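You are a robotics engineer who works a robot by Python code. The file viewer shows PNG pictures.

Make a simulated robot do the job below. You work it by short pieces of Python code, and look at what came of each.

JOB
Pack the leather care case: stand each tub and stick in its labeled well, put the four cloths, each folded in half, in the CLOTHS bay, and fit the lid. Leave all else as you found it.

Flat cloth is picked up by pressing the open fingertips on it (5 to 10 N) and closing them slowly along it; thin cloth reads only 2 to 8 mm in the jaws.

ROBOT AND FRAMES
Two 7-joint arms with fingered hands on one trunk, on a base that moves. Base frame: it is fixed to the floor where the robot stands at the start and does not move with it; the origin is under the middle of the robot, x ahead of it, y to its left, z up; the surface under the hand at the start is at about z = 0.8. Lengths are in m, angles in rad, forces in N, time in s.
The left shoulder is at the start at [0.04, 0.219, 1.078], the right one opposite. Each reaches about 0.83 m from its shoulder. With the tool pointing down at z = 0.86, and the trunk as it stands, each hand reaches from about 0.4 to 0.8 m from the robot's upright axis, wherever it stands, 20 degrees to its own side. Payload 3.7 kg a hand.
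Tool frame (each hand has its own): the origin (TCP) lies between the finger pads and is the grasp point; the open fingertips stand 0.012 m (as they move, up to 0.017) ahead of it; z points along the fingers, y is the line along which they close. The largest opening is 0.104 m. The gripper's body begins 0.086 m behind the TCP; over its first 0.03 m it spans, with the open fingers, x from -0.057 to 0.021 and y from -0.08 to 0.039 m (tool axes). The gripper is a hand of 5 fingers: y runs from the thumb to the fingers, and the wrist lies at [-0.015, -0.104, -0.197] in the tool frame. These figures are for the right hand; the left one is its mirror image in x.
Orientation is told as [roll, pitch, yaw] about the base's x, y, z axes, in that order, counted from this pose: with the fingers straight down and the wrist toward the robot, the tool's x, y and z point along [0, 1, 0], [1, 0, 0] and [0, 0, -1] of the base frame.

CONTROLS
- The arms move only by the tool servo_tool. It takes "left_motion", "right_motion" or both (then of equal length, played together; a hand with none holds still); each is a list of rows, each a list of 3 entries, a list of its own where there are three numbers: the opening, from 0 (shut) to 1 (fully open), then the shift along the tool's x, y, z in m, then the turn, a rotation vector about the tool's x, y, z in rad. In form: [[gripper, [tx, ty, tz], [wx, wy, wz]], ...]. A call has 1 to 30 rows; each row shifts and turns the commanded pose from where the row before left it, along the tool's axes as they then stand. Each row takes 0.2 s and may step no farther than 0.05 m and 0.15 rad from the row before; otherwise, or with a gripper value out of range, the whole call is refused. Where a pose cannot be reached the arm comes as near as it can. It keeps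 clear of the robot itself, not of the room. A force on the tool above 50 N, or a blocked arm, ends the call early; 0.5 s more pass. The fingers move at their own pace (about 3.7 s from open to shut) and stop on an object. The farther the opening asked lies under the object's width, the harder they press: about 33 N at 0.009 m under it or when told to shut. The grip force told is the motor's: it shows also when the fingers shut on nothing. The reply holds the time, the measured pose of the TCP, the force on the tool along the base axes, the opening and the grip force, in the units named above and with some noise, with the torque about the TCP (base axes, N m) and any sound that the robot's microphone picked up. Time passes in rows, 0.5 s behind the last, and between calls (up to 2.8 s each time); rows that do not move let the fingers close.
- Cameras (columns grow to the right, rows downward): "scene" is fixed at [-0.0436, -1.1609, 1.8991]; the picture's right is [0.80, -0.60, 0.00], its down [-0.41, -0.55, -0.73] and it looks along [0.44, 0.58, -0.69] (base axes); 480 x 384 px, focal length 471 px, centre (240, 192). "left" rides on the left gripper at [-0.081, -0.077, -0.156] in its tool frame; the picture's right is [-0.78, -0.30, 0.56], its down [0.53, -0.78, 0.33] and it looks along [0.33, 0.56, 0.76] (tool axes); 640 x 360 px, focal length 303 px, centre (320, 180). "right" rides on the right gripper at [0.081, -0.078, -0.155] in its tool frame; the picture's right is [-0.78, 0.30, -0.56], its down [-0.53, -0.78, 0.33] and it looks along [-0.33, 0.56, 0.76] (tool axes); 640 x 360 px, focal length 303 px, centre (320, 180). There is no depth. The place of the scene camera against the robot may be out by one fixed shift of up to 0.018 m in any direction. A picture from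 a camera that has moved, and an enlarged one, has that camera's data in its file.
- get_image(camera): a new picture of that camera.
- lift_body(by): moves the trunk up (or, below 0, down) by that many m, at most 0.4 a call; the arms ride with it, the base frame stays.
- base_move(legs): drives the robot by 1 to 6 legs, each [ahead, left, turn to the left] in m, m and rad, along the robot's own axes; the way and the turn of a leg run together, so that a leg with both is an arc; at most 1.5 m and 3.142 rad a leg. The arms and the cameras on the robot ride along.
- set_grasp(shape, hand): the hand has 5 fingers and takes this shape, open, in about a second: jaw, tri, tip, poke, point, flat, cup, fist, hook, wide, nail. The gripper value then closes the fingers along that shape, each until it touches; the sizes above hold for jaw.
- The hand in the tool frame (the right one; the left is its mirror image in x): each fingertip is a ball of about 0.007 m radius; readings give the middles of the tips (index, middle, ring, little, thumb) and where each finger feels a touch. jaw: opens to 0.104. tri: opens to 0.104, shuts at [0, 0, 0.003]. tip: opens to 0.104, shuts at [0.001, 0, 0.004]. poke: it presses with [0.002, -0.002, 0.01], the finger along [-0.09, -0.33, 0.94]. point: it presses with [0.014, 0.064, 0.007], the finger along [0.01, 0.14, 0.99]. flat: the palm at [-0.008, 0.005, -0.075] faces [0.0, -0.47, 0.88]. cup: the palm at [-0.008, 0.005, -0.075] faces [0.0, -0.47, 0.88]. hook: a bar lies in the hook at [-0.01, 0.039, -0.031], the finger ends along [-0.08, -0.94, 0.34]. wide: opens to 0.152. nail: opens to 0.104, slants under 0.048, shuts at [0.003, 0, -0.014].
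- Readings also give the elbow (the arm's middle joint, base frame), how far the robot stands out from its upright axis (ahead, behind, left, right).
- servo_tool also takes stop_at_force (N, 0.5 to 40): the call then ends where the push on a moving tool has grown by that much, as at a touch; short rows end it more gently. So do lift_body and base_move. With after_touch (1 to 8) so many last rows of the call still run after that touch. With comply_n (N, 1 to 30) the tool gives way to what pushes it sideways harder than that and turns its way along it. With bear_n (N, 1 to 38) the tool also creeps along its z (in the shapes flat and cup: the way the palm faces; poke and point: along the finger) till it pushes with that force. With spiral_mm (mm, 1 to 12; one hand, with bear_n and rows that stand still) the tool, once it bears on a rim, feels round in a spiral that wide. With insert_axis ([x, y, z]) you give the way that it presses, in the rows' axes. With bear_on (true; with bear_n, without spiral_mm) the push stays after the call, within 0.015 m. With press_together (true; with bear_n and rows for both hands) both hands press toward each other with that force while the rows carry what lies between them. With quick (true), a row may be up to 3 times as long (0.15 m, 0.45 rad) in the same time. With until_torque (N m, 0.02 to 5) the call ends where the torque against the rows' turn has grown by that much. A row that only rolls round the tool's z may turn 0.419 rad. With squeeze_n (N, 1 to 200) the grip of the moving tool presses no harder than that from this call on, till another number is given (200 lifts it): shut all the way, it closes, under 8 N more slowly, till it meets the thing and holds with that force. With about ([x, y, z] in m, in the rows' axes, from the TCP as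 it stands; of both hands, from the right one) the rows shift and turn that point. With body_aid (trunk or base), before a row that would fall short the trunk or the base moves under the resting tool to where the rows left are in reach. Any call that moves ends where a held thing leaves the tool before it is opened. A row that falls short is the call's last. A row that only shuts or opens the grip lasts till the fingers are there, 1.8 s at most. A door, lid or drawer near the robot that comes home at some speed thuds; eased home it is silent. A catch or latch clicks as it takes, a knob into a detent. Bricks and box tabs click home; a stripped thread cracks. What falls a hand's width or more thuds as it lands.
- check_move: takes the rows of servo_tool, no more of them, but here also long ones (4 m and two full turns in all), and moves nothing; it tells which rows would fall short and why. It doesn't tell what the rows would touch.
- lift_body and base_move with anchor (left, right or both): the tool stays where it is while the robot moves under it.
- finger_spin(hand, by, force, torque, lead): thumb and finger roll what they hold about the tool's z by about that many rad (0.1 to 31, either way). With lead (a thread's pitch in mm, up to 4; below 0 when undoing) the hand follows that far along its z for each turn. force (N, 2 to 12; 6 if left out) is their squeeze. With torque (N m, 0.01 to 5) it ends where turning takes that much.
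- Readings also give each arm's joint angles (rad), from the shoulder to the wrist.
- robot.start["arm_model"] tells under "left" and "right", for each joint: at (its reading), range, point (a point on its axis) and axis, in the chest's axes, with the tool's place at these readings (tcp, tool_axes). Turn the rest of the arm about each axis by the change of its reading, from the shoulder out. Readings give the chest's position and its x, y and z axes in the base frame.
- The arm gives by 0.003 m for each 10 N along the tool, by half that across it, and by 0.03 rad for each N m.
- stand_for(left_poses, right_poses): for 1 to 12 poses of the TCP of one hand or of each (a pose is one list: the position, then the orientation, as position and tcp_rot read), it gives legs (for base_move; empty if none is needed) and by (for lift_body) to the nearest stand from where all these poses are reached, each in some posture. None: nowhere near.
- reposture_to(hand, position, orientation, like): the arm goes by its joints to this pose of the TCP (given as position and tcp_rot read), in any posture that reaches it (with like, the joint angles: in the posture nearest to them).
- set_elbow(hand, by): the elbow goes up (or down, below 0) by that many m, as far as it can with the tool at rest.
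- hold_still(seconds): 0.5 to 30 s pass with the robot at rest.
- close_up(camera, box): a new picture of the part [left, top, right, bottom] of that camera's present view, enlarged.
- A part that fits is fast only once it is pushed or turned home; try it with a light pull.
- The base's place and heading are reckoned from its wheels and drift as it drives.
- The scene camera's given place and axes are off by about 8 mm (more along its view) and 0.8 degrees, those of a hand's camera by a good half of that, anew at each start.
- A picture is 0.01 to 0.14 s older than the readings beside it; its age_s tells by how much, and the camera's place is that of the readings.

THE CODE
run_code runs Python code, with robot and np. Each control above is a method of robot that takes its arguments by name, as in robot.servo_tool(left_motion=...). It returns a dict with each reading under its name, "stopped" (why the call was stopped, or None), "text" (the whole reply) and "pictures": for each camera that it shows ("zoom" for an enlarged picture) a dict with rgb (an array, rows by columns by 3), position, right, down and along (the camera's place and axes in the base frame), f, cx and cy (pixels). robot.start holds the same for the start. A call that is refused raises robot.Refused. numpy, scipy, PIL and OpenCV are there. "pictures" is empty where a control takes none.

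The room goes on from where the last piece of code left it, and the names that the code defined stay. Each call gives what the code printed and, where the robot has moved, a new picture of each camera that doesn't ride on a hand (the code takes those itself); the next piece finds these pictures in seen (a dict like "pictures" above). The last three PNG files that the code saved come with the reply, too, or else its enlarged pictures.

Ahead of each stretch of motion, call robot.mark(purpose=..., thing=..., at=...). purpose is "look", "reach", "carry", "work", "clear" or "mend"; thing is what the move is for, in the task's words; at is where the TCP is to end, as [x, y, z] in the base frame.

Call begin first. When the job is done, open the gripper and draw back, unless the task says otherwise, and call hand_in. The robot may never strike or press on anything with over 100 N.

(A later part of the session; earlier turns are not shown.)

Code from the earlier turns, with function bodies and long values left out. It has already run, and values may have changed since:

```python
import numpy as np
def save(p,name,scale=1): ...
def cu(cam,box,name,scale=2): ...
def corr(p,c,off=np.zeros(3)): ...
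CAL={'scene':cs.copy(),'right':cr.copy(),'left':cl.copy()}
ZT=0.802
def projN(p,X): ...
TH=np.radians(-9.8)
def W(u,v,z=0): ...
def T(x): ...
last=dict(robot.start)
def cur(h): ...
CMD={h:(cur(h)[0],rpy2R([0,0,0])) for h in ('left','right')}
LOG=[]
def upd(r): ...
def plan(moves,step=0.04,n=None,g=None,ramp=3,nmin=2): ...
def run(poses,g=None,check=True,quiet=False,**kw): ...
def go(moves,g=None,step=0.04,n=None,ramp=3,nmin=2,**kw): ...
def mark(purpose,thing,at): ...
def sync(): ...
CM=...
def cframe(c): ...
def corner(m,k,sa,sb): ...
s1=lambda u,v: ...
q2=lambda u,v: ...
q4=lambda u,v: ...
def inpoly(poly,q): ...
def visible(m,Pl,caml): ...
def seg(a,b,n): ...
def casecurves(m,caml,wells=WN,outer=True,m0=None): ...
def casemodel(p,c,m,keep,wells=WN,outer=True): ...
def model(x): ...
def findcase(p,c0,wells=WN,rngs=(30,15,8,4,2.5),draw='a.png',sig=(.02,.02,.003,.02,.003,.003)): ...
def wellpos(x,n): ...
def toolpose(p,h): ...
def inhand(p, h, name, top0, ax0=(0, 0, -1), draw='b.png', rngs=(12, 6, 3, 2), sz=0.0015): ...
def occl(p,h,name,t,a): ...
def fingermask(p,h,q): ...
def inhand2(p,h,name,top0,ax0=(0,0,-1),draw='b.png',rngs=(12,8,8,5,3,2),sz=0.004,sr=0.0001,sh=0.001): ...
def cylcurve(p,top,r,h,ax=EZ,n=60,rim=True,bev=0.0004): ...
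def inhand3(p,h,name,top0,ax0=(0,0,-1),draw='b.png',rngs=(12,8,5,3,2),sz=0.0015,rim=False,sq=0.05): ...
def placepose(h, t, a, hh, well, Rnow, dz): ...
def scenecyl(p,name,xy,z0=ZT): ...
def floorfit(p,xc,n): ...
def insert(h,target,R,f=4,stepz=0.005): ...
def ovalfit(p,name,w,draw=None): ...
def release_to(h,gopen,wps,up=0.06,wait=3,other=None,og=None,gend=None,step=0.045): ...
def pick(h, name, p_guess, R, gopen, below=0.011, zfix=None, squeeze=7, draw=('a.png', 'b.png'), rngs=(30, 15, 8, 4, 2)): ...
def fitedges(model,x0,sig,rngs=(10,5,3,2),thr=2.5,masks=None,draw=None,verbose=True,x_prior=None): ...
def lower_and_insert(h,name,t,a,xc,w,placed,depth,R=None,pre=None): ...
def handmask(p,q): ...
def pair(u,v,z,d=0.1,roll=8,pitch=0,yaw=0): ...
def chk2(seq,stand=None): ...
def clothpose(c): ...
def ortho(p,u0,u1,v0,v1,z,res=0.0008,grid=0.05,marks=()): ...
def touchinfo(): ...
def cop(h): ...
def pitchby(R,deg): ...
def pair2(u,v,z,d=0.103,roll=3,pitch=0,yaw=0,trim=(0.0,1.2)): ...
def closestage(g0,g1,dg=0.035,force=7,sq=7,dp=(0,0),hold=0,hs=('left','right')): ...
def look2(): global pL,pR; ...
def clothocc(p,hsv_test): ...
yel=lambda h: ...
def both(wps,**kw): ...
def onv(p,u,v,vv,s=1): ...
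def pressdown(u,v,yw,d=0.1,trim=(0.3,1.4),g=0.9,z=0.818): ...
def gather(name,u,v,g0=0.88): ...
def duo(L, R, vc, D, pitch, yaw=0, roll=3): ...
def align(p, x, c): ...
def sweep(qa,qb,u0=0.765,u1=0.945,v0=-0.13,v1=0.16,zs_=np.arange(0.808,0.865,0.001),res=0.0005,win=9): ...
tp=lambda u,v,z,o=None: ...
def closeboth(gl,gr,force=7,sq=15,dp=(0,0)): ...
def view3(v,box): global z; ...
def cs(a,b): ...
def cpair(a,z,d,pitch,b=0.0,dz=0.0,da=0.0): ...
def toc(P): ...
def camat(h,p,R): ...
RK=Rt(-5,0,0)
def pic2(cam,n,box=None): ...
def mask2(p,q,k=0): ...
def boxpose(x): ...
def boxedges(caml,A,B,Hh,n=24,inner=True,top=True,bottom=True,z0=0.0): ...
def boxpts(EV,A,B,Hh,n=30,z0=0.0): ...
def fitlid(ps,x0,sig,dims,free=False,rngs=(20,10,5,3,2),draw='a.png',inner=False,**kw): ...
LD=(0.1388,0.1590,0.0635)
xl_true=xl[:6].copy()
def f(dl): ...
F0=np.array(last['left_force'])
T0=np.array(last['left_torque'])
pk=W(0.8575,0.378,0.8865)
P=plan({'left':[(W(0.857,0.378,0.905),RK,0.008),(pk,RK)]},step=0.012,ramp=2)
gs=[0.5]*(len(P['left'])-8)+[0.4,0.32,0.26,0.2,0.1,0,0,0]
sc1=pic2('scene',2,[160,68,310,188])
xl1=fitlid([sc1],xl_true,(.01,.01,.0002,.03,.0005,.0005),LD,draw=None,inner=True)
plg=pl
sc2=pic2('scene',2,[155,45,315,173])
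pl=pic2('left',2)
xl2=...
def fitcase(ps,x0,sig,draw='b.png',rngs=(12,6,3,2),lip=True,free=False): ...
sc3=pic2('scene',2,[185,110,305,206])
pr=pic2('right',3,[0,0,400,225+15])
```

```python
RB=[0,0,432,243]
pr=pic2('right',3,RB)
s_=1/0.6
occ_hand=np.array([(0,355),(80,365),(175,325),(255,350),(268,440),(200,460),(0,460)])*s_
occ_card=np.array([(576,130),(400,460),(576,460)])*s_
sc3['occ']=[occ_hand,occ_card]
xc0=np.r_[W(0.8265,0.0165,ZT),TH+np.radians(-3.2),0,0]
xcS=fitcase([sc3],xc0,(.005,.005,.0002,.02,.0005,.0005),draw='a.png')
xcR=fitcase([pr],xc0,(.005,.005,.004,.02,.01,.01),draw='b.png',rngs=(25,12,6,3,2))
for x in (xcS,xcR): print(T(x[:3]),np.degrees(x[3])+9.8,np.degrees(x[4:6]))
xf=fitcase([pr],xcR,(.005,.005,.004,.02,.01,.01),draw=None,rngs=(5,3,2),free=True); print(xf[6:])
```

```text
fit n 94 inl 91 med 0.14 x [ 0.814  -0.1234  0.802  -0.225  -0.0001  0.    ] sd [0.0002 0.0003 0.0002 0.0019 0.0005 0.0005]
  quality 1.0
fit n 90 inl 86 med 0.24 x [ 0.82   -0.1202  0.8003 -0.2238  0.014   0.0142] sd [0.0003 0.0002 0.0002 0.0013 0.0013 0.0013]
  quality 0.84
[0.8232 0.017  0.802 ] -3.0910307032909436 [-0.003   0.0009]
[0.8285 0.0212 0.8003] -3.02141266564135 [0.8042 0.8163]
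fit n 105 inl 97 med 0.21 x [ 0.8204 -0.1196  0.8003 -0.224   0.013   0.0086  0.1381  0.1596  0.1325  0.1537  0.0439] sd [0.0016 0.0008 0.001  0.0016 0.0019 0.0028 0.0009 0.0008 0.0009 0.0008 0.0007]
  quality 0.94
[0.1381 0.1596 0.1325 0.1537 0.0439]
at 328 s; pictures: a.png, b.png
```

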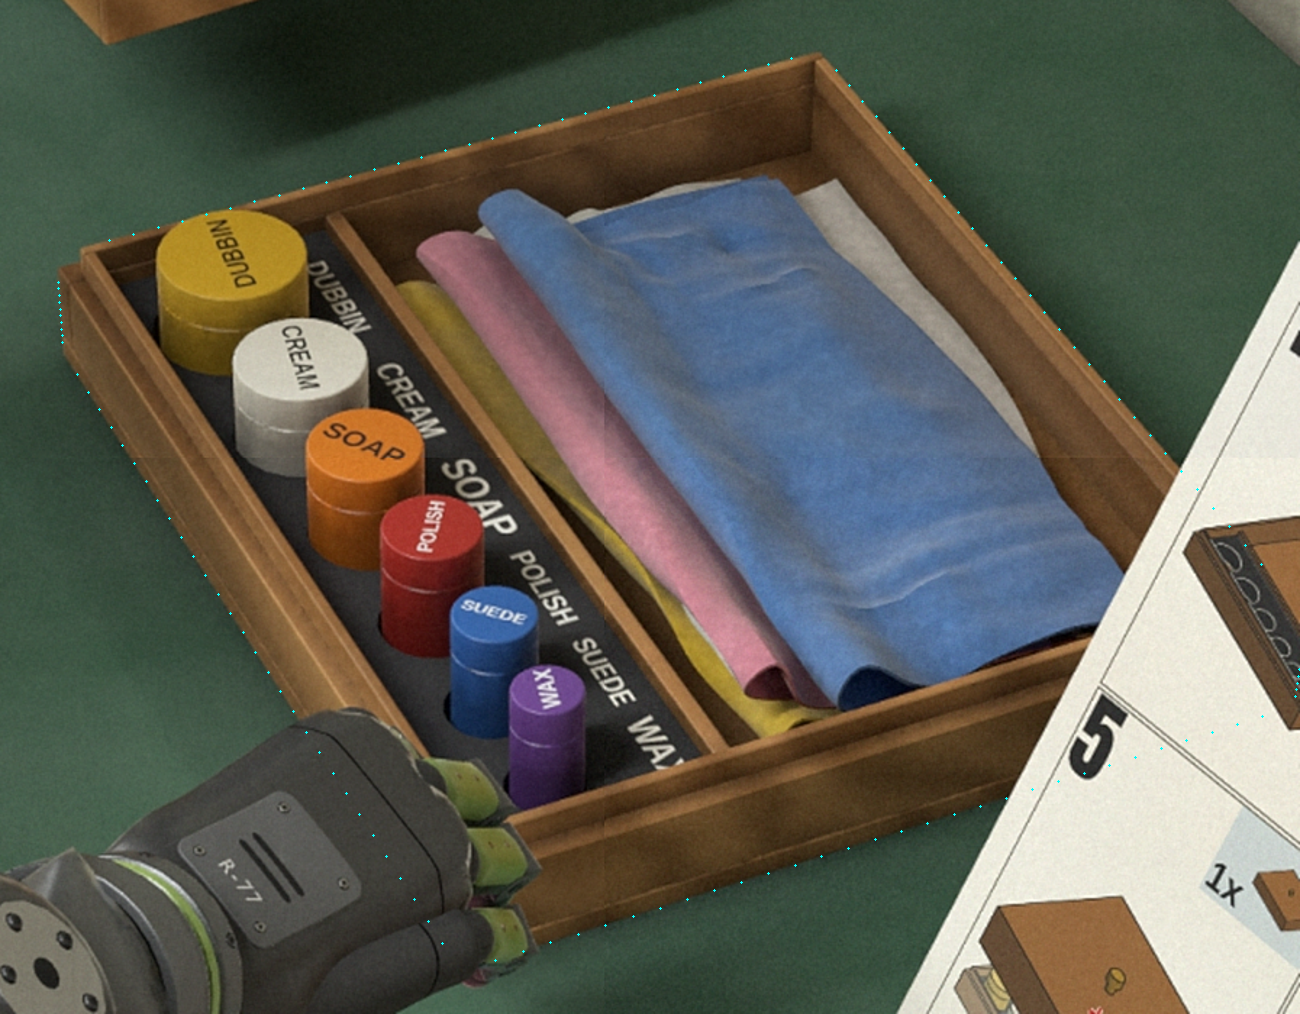

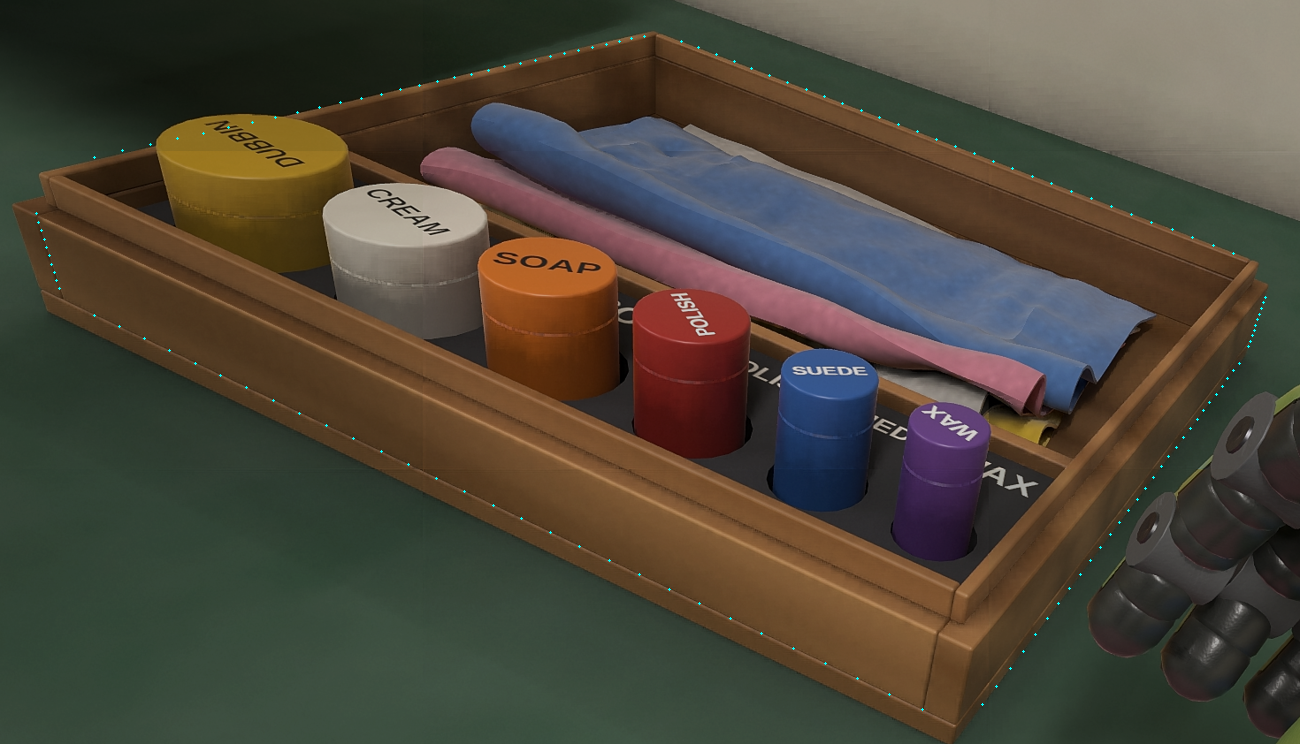

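```python
def woody(p):
    q={k:v for k,v in p.items() if k not in ('sm',)}; x=p['rgb'].astype(np.float32)
    w=(x[...,0]-x[...,1])/(x[...,0]+x[...,1]+12); w=np.clip(128+700*w,40,215)
    q['rgb']=np.repeat(w[...,None],3,2).astype(np.uint8); return q
prw=woody(pr)
xcR=fitcase([prw],xc0,(.005,.005,.004,.02,.01,.01),draw=None,rngs=(30,15,8,4))
xcR=fitcase([pr],xcR,(.005,.005,.004,.02,.01,.01),draw='b.png',rngs=(4,2.5,2))
print(T(xcR[:3]),np.degrees(xcR[3])+9.8,np.degrees(xcR[4:6]))
xf=fitcase([pr],xcR,(.005,.005,.004,.02,.01,.01),draw=None,rngs=(3,2),free=True); print(xf[6:])
```

```text
fit n 102 inl 90 med 0.15 x [ 0.8143 -0.1193  0.801  -0.2279  0.0075 -0.0012] sd [0.0003 0.0002 0.0002 0.001  0.001  0.001 ]
  quality 0.87
fit n 96 inl 90 med 0.08 x [ 0.8145 -0.1192  0.8009 -0.2276  0.0078  0.0007] sd [0.0003 0.0002 0.0002 0.0011 0.001  0.0011]
  quality 0.92
[0.8229 0.0211 0.8009] -3.241386892204053 [0.4459 0.0395]
fit n 102 inl 102 med 0.05 x [ 0.8141 -0.1196  0.8009 -0.2275  0.0085  0.004   0.1388  0.1587  0.1332  0.1532  0.0448] sd [0.0015 0.0008 0.001  0.0015 0.0016 0.0016 0.0009 0.0008 0.0008 0.0007 0.0006]
  quality 0.95
[0.1388 0.1587 0.1332 0.1532 0.0448]
at 328 s; pictures: b.png
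```

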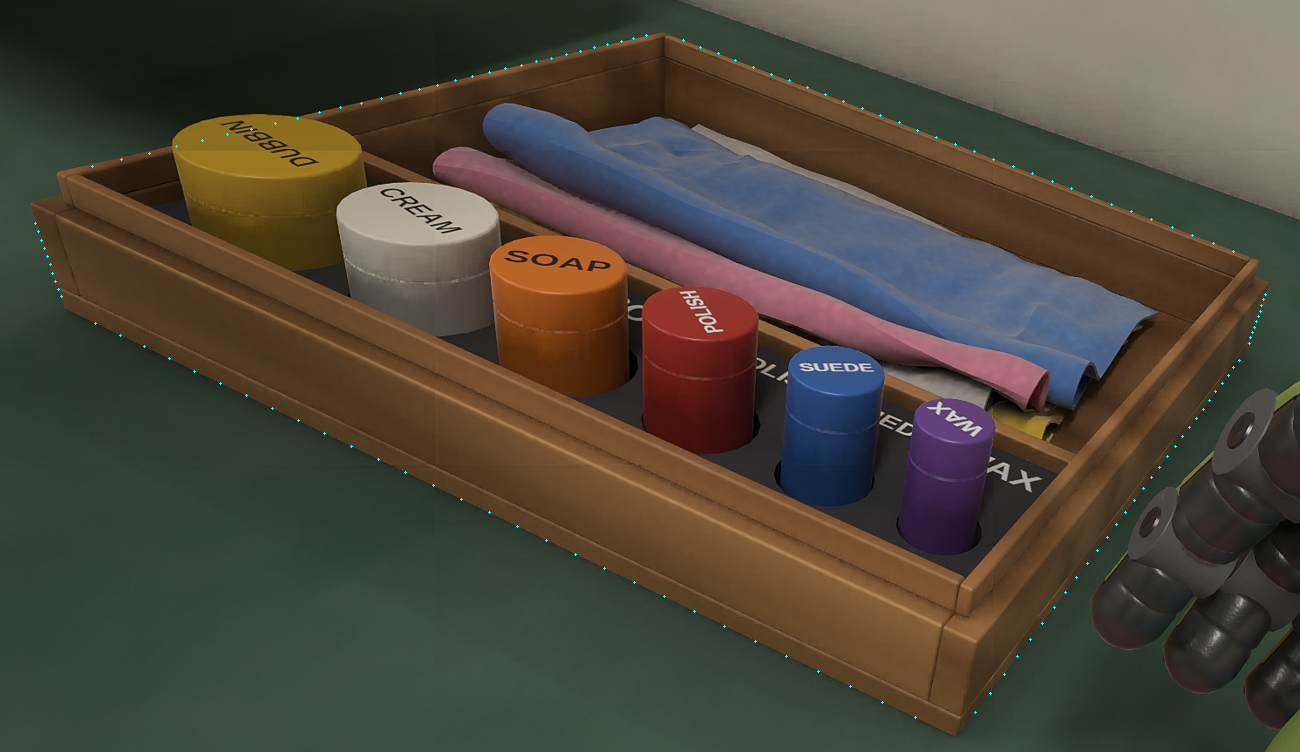

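```python
def handfor(xl_now,xl_tgt):
    t0,R0b=boxpose(xl_now); t1,R1=boxpose(xl_tgt); M=R1@R0b.T; p,R=cur('left')
    return t1+M@(p-t0), M@R
xcS=np.array(xcS); 
def lidtgt(zb): return np.r_[xcS[:2],zb,xcS[3],0,0]
sync()
h1=handfor(xl2,lidtgt(0.892)); h2=handfor(xl2,lidtgt(0.872))
print(T(h1[0]),T(h2[0]))
r=go({'left':[(h1[0],h1[1],0.015),h2]},g={'left':0},step=0.022,ramp=6,squeeze_n=25)
print(last['left_fingertips'],last['left_torque'])
pr=pic2('right',3,RB); save(pr,'a.png',0.67)
sc=pic2('scene',2,[175,85,315,197]); save(sc,'b.png',1)
pl=pic2('left',2); save(pl,'c.png')
```

```text
[0.8205 0.0157 0.9774] [0.8205 0.0157 0.9574]
left T [0.8214 0.0148 0.955 ] err [ 0.8 -1.  -2.4] [ 0.006 -0.002  0.   ] F [0.5, 0.0, -4.2] w 0.0231 ff 25.4 elb [0.5307 0.2703 1.0911] q [1.585, 0.136, -1.335, 1.091, 1.005, -1.3, 0.757]
t 333.5 stopped None base [0.1755, -0.0029, -0.174] chest z 1.0807
[[-0.0068, 0.0189, 0.004], [0.011, 0.0209, 0.0028], [0.0269, 0.016, 0.0004], [0.0425, 0.018, -0.0109], [-0.0004, -0.0138, 0.0021]] [-0.02, 0.07, -0.02]
at 333 s; pictures: scene, a.png, b.png, c.png
```

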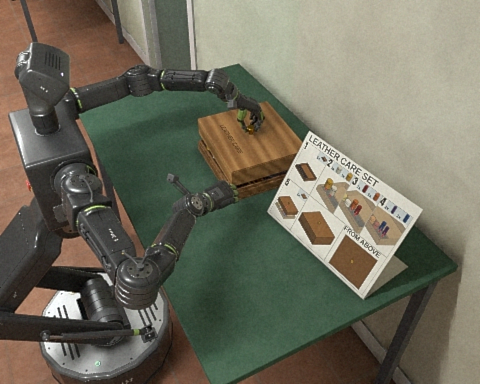

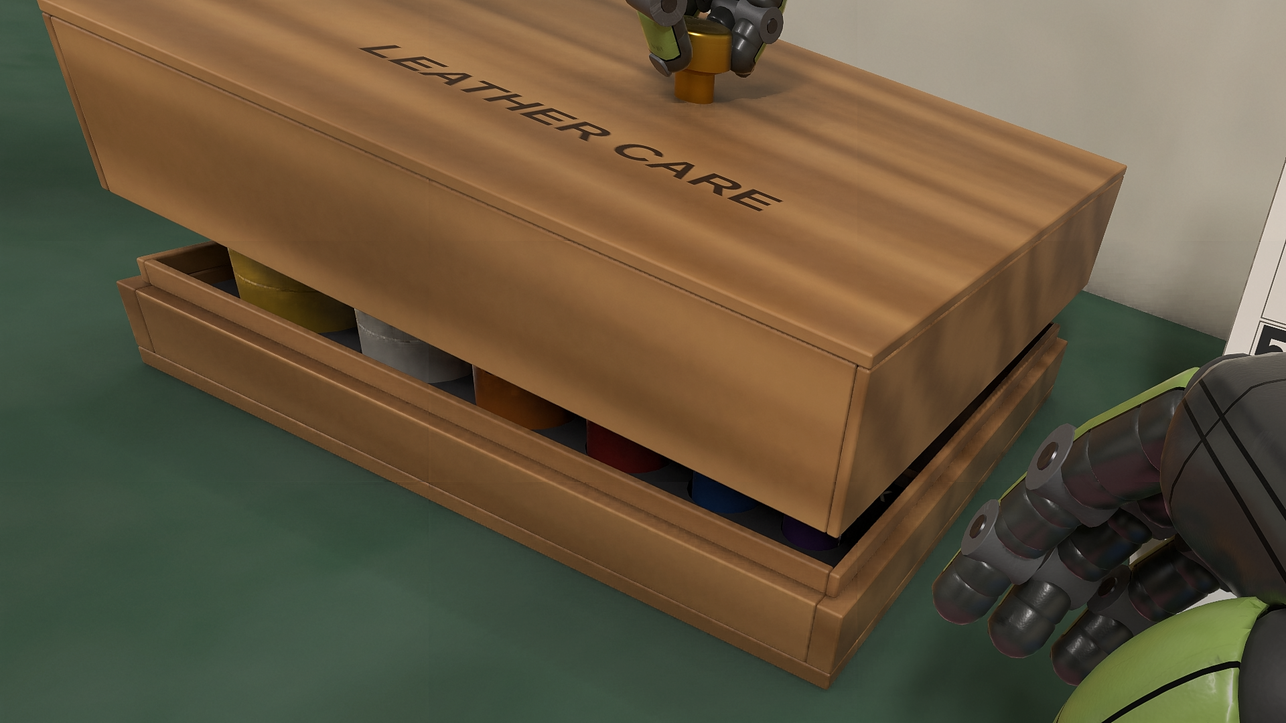

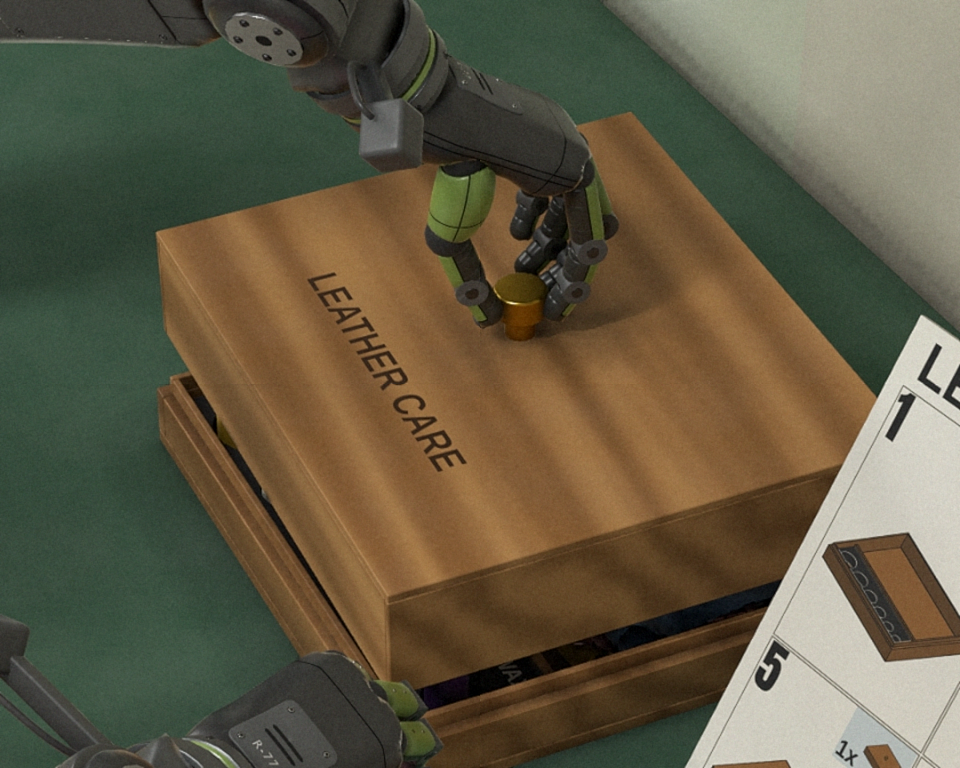

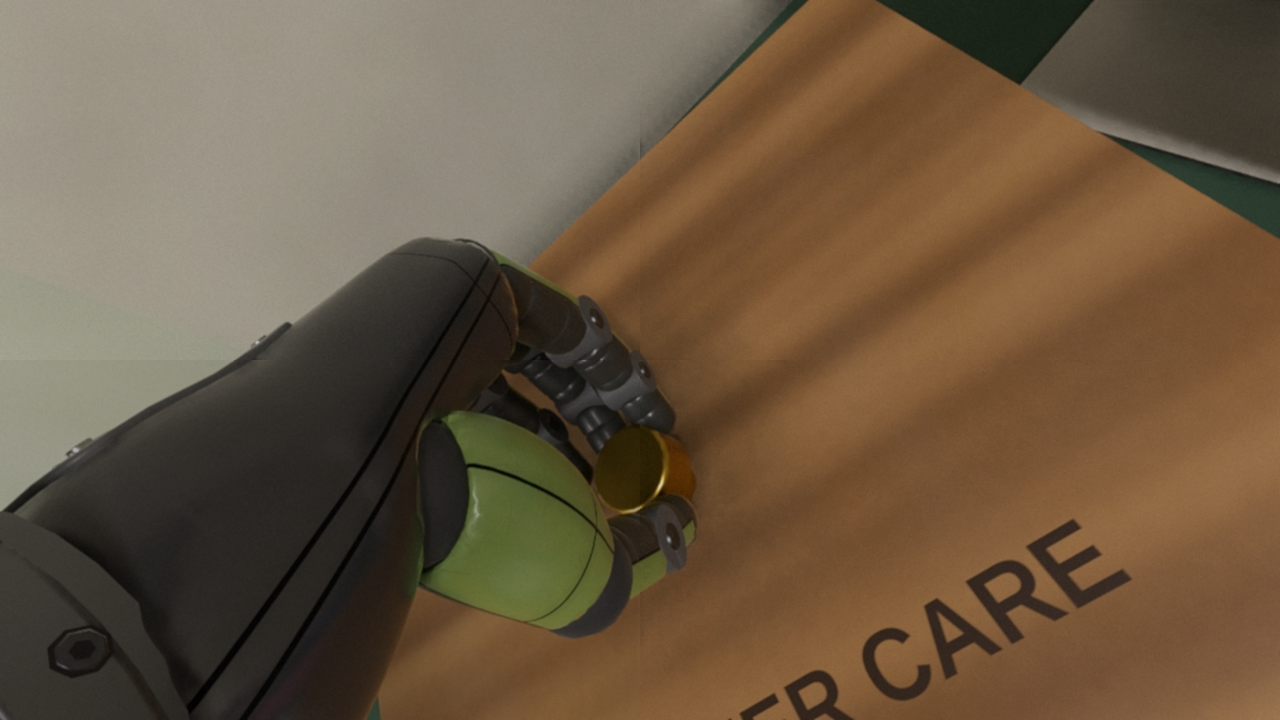

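```python
import inspect
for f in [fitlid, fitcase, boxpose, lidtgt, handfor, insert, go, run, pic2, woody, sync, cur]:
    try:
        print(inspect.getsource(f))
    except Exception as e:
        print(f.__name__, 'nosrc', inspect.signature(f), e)
print(xcS, xcR, LD, CM)
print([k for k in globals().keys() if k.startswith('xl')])
from PIL import Image
Image.fromarray(pr['rgb'].astype(np.uint8)).save('pr.png')
Image.fromarray(sc['rgb'].astype(np.uint8)).save('sc.png')
Image.fromarray(pl['rgb'].astype(np.uint8)).save('pl.png')
print(pr['rgb'].shape, sc['rgb'].shape, pl['rgb'].shape)
```

```text
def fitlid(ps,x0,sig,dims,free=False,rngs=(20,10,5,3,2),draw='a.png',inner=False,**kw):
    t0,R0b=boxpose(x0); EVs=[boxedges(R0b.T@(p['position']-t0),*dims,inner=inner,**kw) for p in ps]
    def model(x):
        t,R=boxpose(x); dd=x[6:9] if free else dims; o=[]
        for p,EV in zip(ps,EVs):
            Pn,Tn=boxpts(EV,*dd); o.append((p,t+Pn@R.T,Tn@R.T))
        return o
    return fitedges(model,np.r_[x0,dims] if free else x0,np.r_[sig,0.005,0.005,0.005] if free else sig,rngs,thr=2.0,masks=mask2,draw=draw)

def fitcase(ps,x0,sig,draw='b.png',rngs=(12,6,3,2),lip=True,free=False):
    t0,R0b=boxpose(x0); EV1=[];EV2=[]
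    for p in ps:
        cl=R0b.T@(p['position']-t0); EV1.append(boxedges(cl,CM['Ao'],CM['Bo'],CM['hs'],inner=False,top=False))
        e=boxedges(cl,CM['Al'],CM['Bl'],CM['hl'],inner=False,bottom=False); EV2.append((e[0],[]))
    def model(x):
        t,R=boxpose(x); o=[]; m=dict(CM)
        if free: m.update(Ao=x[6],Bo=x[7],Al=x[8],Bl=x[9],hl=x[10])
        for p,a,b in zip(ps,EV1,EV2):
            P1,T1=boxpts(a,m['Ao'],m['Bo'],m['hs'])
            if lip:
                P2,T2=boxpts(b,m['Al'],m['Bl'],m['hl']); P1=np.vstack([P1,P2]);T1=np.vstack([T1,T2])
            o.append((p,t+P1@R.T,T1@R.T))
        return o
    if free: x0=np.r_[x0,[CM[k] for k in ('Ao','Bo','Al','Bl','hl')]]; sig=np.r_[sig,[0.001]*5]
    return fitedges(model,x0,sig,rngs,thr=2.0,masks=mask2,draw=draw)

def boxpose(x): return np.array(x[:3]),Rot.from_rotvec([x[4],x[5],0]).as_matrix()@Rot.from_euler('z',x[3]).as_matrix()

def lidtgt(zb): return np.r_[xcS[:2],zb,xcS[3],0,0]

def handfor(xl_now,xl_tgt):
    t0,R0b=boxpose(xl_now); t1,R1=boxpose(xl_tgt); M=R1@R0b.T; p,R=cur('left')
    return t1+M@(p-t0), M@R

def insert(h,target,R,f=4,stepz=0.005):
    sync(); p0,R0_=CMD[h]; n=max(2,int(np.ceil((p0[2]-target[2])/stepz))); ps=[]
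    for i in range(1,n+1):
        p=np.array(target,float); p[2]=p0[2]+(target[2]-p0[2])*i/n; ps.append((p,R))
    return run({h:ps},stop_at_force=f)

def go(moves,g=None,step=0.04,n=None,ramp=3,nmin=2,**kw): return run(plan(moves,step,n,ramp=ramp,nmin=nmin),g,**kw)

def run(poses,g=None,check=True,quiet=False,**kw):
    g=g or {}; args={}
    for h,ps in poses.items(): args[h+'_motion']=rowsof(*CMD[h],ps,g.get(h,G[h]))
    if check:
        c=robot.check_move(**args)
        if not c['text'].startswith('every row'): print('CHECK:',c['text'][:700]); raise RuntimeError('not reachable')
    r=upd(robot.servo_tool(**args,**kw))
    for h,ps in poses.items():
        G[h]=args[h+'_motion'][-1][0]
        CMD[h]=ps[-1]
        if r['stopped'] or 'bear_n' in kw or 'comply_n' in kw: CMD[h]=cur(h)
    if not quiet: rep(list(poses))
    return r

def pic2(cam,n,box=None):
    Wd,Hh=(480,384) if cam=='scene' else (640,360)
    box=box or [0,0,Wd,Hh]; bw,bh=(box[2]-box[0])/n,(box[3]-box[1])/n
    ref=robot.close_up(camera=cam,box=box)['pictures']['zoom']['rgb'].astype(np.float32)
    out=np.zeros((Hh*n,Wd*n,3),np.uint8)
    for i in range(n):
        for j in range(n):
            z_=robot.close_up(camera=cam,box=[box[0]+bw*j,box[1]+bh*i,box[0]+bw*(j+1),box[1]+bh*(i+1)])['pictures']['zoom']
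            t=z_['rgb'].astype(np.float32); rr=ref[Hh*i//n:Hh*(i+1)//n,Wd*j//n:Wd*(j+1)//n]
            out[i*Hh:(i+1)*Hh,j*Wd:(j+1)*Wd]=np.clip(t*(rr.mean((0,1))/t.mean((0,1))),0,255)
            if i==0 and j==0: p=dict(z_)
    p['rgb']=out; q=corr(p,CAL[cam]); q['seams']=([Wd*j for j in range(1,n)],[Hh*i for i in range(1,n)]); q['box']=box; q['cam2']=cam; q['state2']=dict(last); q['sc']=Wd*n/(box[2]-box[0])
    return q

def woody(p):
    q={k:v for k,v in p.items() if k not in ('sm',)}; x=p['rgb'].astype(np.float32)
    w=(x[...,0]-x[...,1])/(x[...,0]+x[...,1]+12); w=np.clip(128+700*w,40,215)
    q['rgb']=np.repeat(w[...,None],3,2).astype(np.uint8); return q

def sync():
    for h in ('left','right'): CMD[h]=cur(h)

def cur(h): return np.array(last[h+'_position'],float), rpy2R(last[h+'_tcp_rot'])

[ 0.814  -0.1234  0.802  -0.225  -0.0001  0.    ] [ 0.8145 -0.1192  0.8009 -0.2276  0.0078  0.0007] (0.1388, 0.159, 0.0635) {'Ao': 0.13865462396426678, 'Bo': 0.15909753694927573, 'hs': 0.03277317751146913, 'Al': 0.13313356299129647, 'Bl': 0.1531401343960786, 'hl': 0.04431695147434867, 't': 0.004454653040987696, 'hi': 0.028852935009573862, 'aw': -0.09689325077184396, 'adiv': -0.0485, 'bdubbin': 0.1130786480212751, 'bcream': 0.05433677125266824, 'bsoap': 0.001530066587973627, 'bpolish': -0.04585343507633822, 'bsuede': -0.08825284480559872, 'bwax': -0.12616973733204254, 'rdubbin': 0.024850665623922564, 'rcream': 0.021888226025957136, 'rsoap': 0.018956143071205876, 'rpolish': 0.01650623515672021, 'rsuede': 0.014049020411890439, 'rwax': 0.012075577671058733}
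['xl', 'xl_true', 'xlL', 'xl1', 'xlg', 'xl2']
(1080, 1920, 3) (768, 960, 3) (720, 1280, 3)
at 333 s; pictures: pr.png, sc.png, pl.png
```

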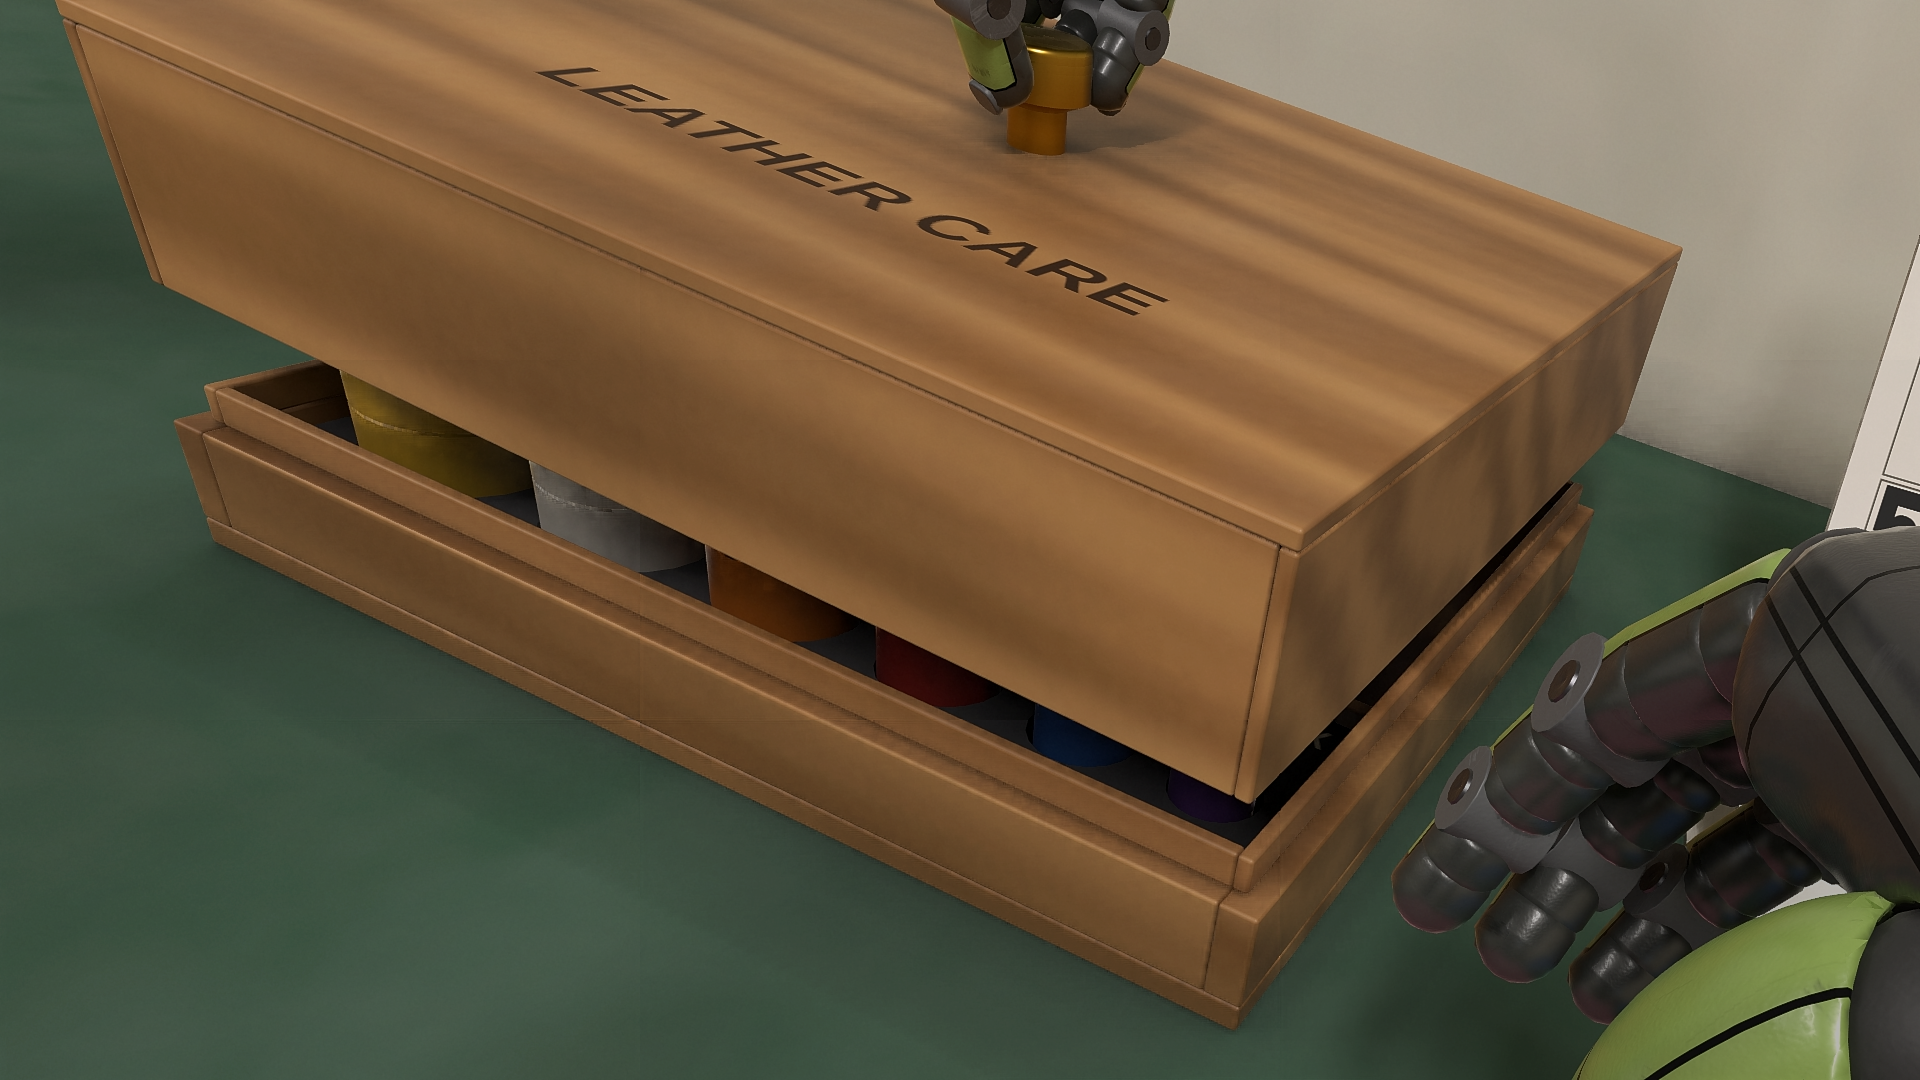

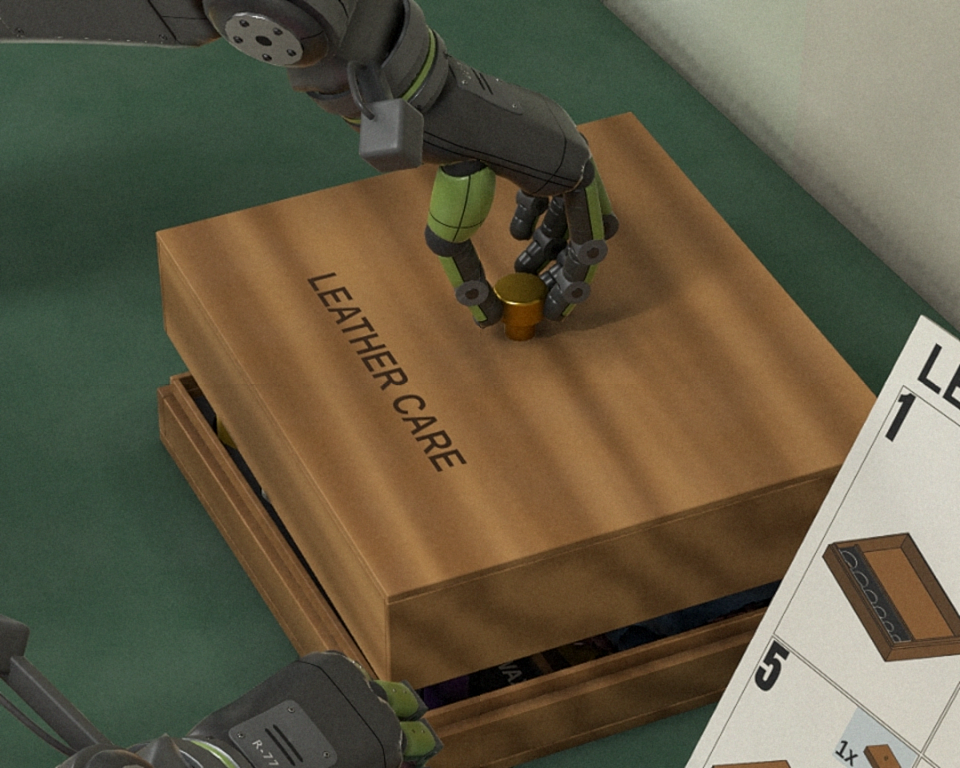

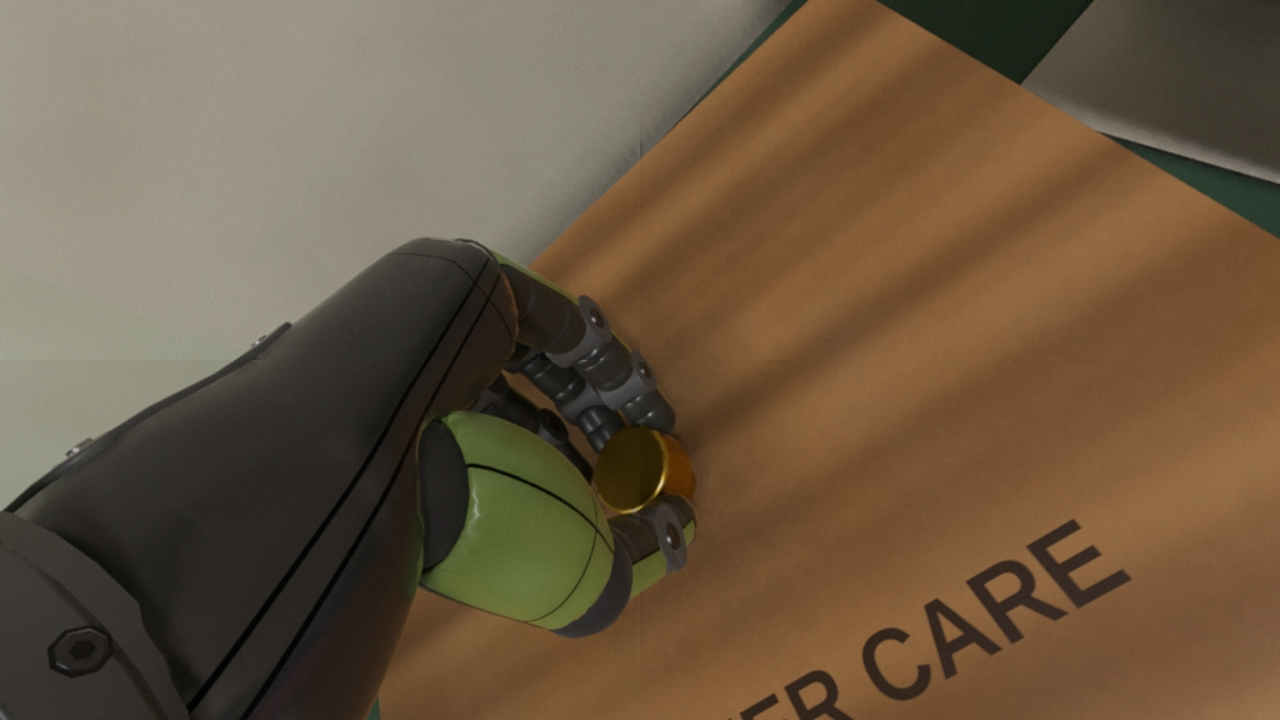

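```python
from scipy.optimize import least_squares
def pnpbox(p,pts,x0):
    def res(x):
        t,R=boxpose(x); P=np.array([t+R@np.array(a) for a,b in pts]); uv=projN(p,P)
        uv=np.array(uv)
        if uv.shape[0]==2 and uv.shape[1]!=2: uv=uv.T
        return (uv[:,:2]-np.array([b for a,b in pts])).ravel()
    s=least_squares(res,x0); return s.x,np.round(s.fun,1)
A,B,H=LD
x,f=pnpbox(pr,[((-A,-B,H),(1300,535)),((-A,-B,0),(1250,803)),((-A,B,0),(156,284)),((A,-B,H),(1683,249)),((A,-B,0),(1620,430))],lidtgt(0.87))
def show(x,n=''): print(n,np.round(T(x[:3]),4),'yaw',round(np.degrees(x[3])+9.8,2),'tilt',np.round(np.degrees(x[4:6]),2))
show(x,'lid pnp');print(f); xl3=x
A,B,H=CM['Ao'],CM['Bo'],CM['hs']
x,f=pnpbox(pr,[((-A,-B,H),(1255,920)),((-A,-B,0),(1236,1029)),((-A,B,0),(212,541)),((-A,B,H),(173,421)),((A,-B,H),(1595,508))],xcR)
show(x,'case pnp');print(f); show(xcR,'xcR'); show(xcS,'xcS')
```

```text
lid pnp [0.8296 0.0244 0.8674] yaw -4.79 tilt [ 0.67 -0.93]
[ 0.9 -0.9 -1.2  1.3  0.1 -0.  -1.9  2.8  2.1 -3.4]
case pnp [0.8222 0.0208 0.8027] yaw -3.39 tilt [0.09 0.23]
[ 0.8  2.5 -0.8 -3.8 -0.3 -3.3 -0.7  3.7  1.4  1. ]
xcR [0.8229 0.0211 0.8009] yaw -3.24 tilt [0.45 0.04]
xcS [0.8232 0.017  0.802 ] yaw -3.09 tilt [-0.  0.]
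at 333 s; pictures: none, as the robot has not moved
```

```python
SIG=np.array([0.005,0.005,0.005,0.03,0.03,0.03])
pr['occ']=[[(920,0),(1200,0),(1180,120),(960,120)]]
xl3R=fitlid([woody(pr)],xl3,SIG,LD,rngs=(8,5,3),draw='a0.png')
xl3R=fitlid([pr],xl3R,SIG,LD,rngs=(3,2),draw='a.png'); show(xl3R,'lid R')
sc['occ']=[[(330,60),(560,60),(640,230),(600,330),(420,330),(340,180)],[(925,305),(960,300),(960,768),(675,768)],[(60,768),(290,645),(360,645),(450,700),(450,768)]]
x0=xl3R+(xcS-xcR)
xl3S=fitlid([woody(sc)],x0,SIG,LD,rngs=(8,5,3),draw='b0.png')
xl3S=fitlid([sc],xl3S,SIG,LD,rngs=(3,2),draw='b.png'); show(xl3S,'lid S')
def lidpoly(p,x):
    from scipy.spatial import ConvexHull
    t,R=boxpose(x); A,B,H=LD
    P=np.array([t+R@np.array([sa*(A+0.001),sb*(B+0.001),z]) for sa in (-1,1) for sb in (-1,1) for z in (-0.001,H)]); q=projN(p,P); return [tuple(a) for a in q[ConvexHull(q).vertices]]
pr2=dict(pr); pr2['occ']=pr['occ']+[lidpoly(pr,xl3R)]
xc3=fitcase([pr2],xcR,SIG,draw='c.png',rngs=(4,3,2),lip=False); show(xc3,'case R')
```

```text
fit n 73 inl 67 med 0.29 x [ 0.8208 -0.1175  0.8687 -0.2543  0.013  -0.0224] sd [0.0003 0.0002 0.0002 0.0014 0.0014 0.0014]
  quality 0.73
fit n 95 inl 93 med 0.12 x [ 0.8209 -0.1175  0.8688 -0.2542  0.0131 -0.021 ] sd [0.0002 0.0001 0.0001 0.0009 0.0011 0.0009]
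  quality 0.99
lid R [0.8289 0.0239 0.8688] yaw -4.77 tilt [ 0.75 -1.21]
fit n 81 inl 67 med 0.26 x [ 0.8176 -0.1245  0.873  -0.2487  0.004  -0.0206] sd [0.0012 0.0015 0.0013 0.0028 0.0027 0.0038]
  quality 0.8
fit n 94 inl 94 med 0.08 x [ 0.8192 -0.1223  0.871  -0.2498  0.0019 -0.0202] sd [0.0009 0.0012 0.001  0.0017 0.0019 0.003 ]
  quality 0.98
lid S [0.828  0.0189 0.871 ] yaw -4.52 tilt [ 0.11 -1.15]
fit n 52 inl 52 med 0.05 x [ 0.8144 -0.1192  0.8005 -0.2278  0.0077  0.0032] sd [0.0004 0.0002 0.0018 0.0012 0.0035 0.0141]
  quality 1.0
case R [0.8228 0.0212 0.8005] yaw -3.25 tilt [0.44 0.19]
at 333 s; pictures: b0.png, b.png, c.png
```

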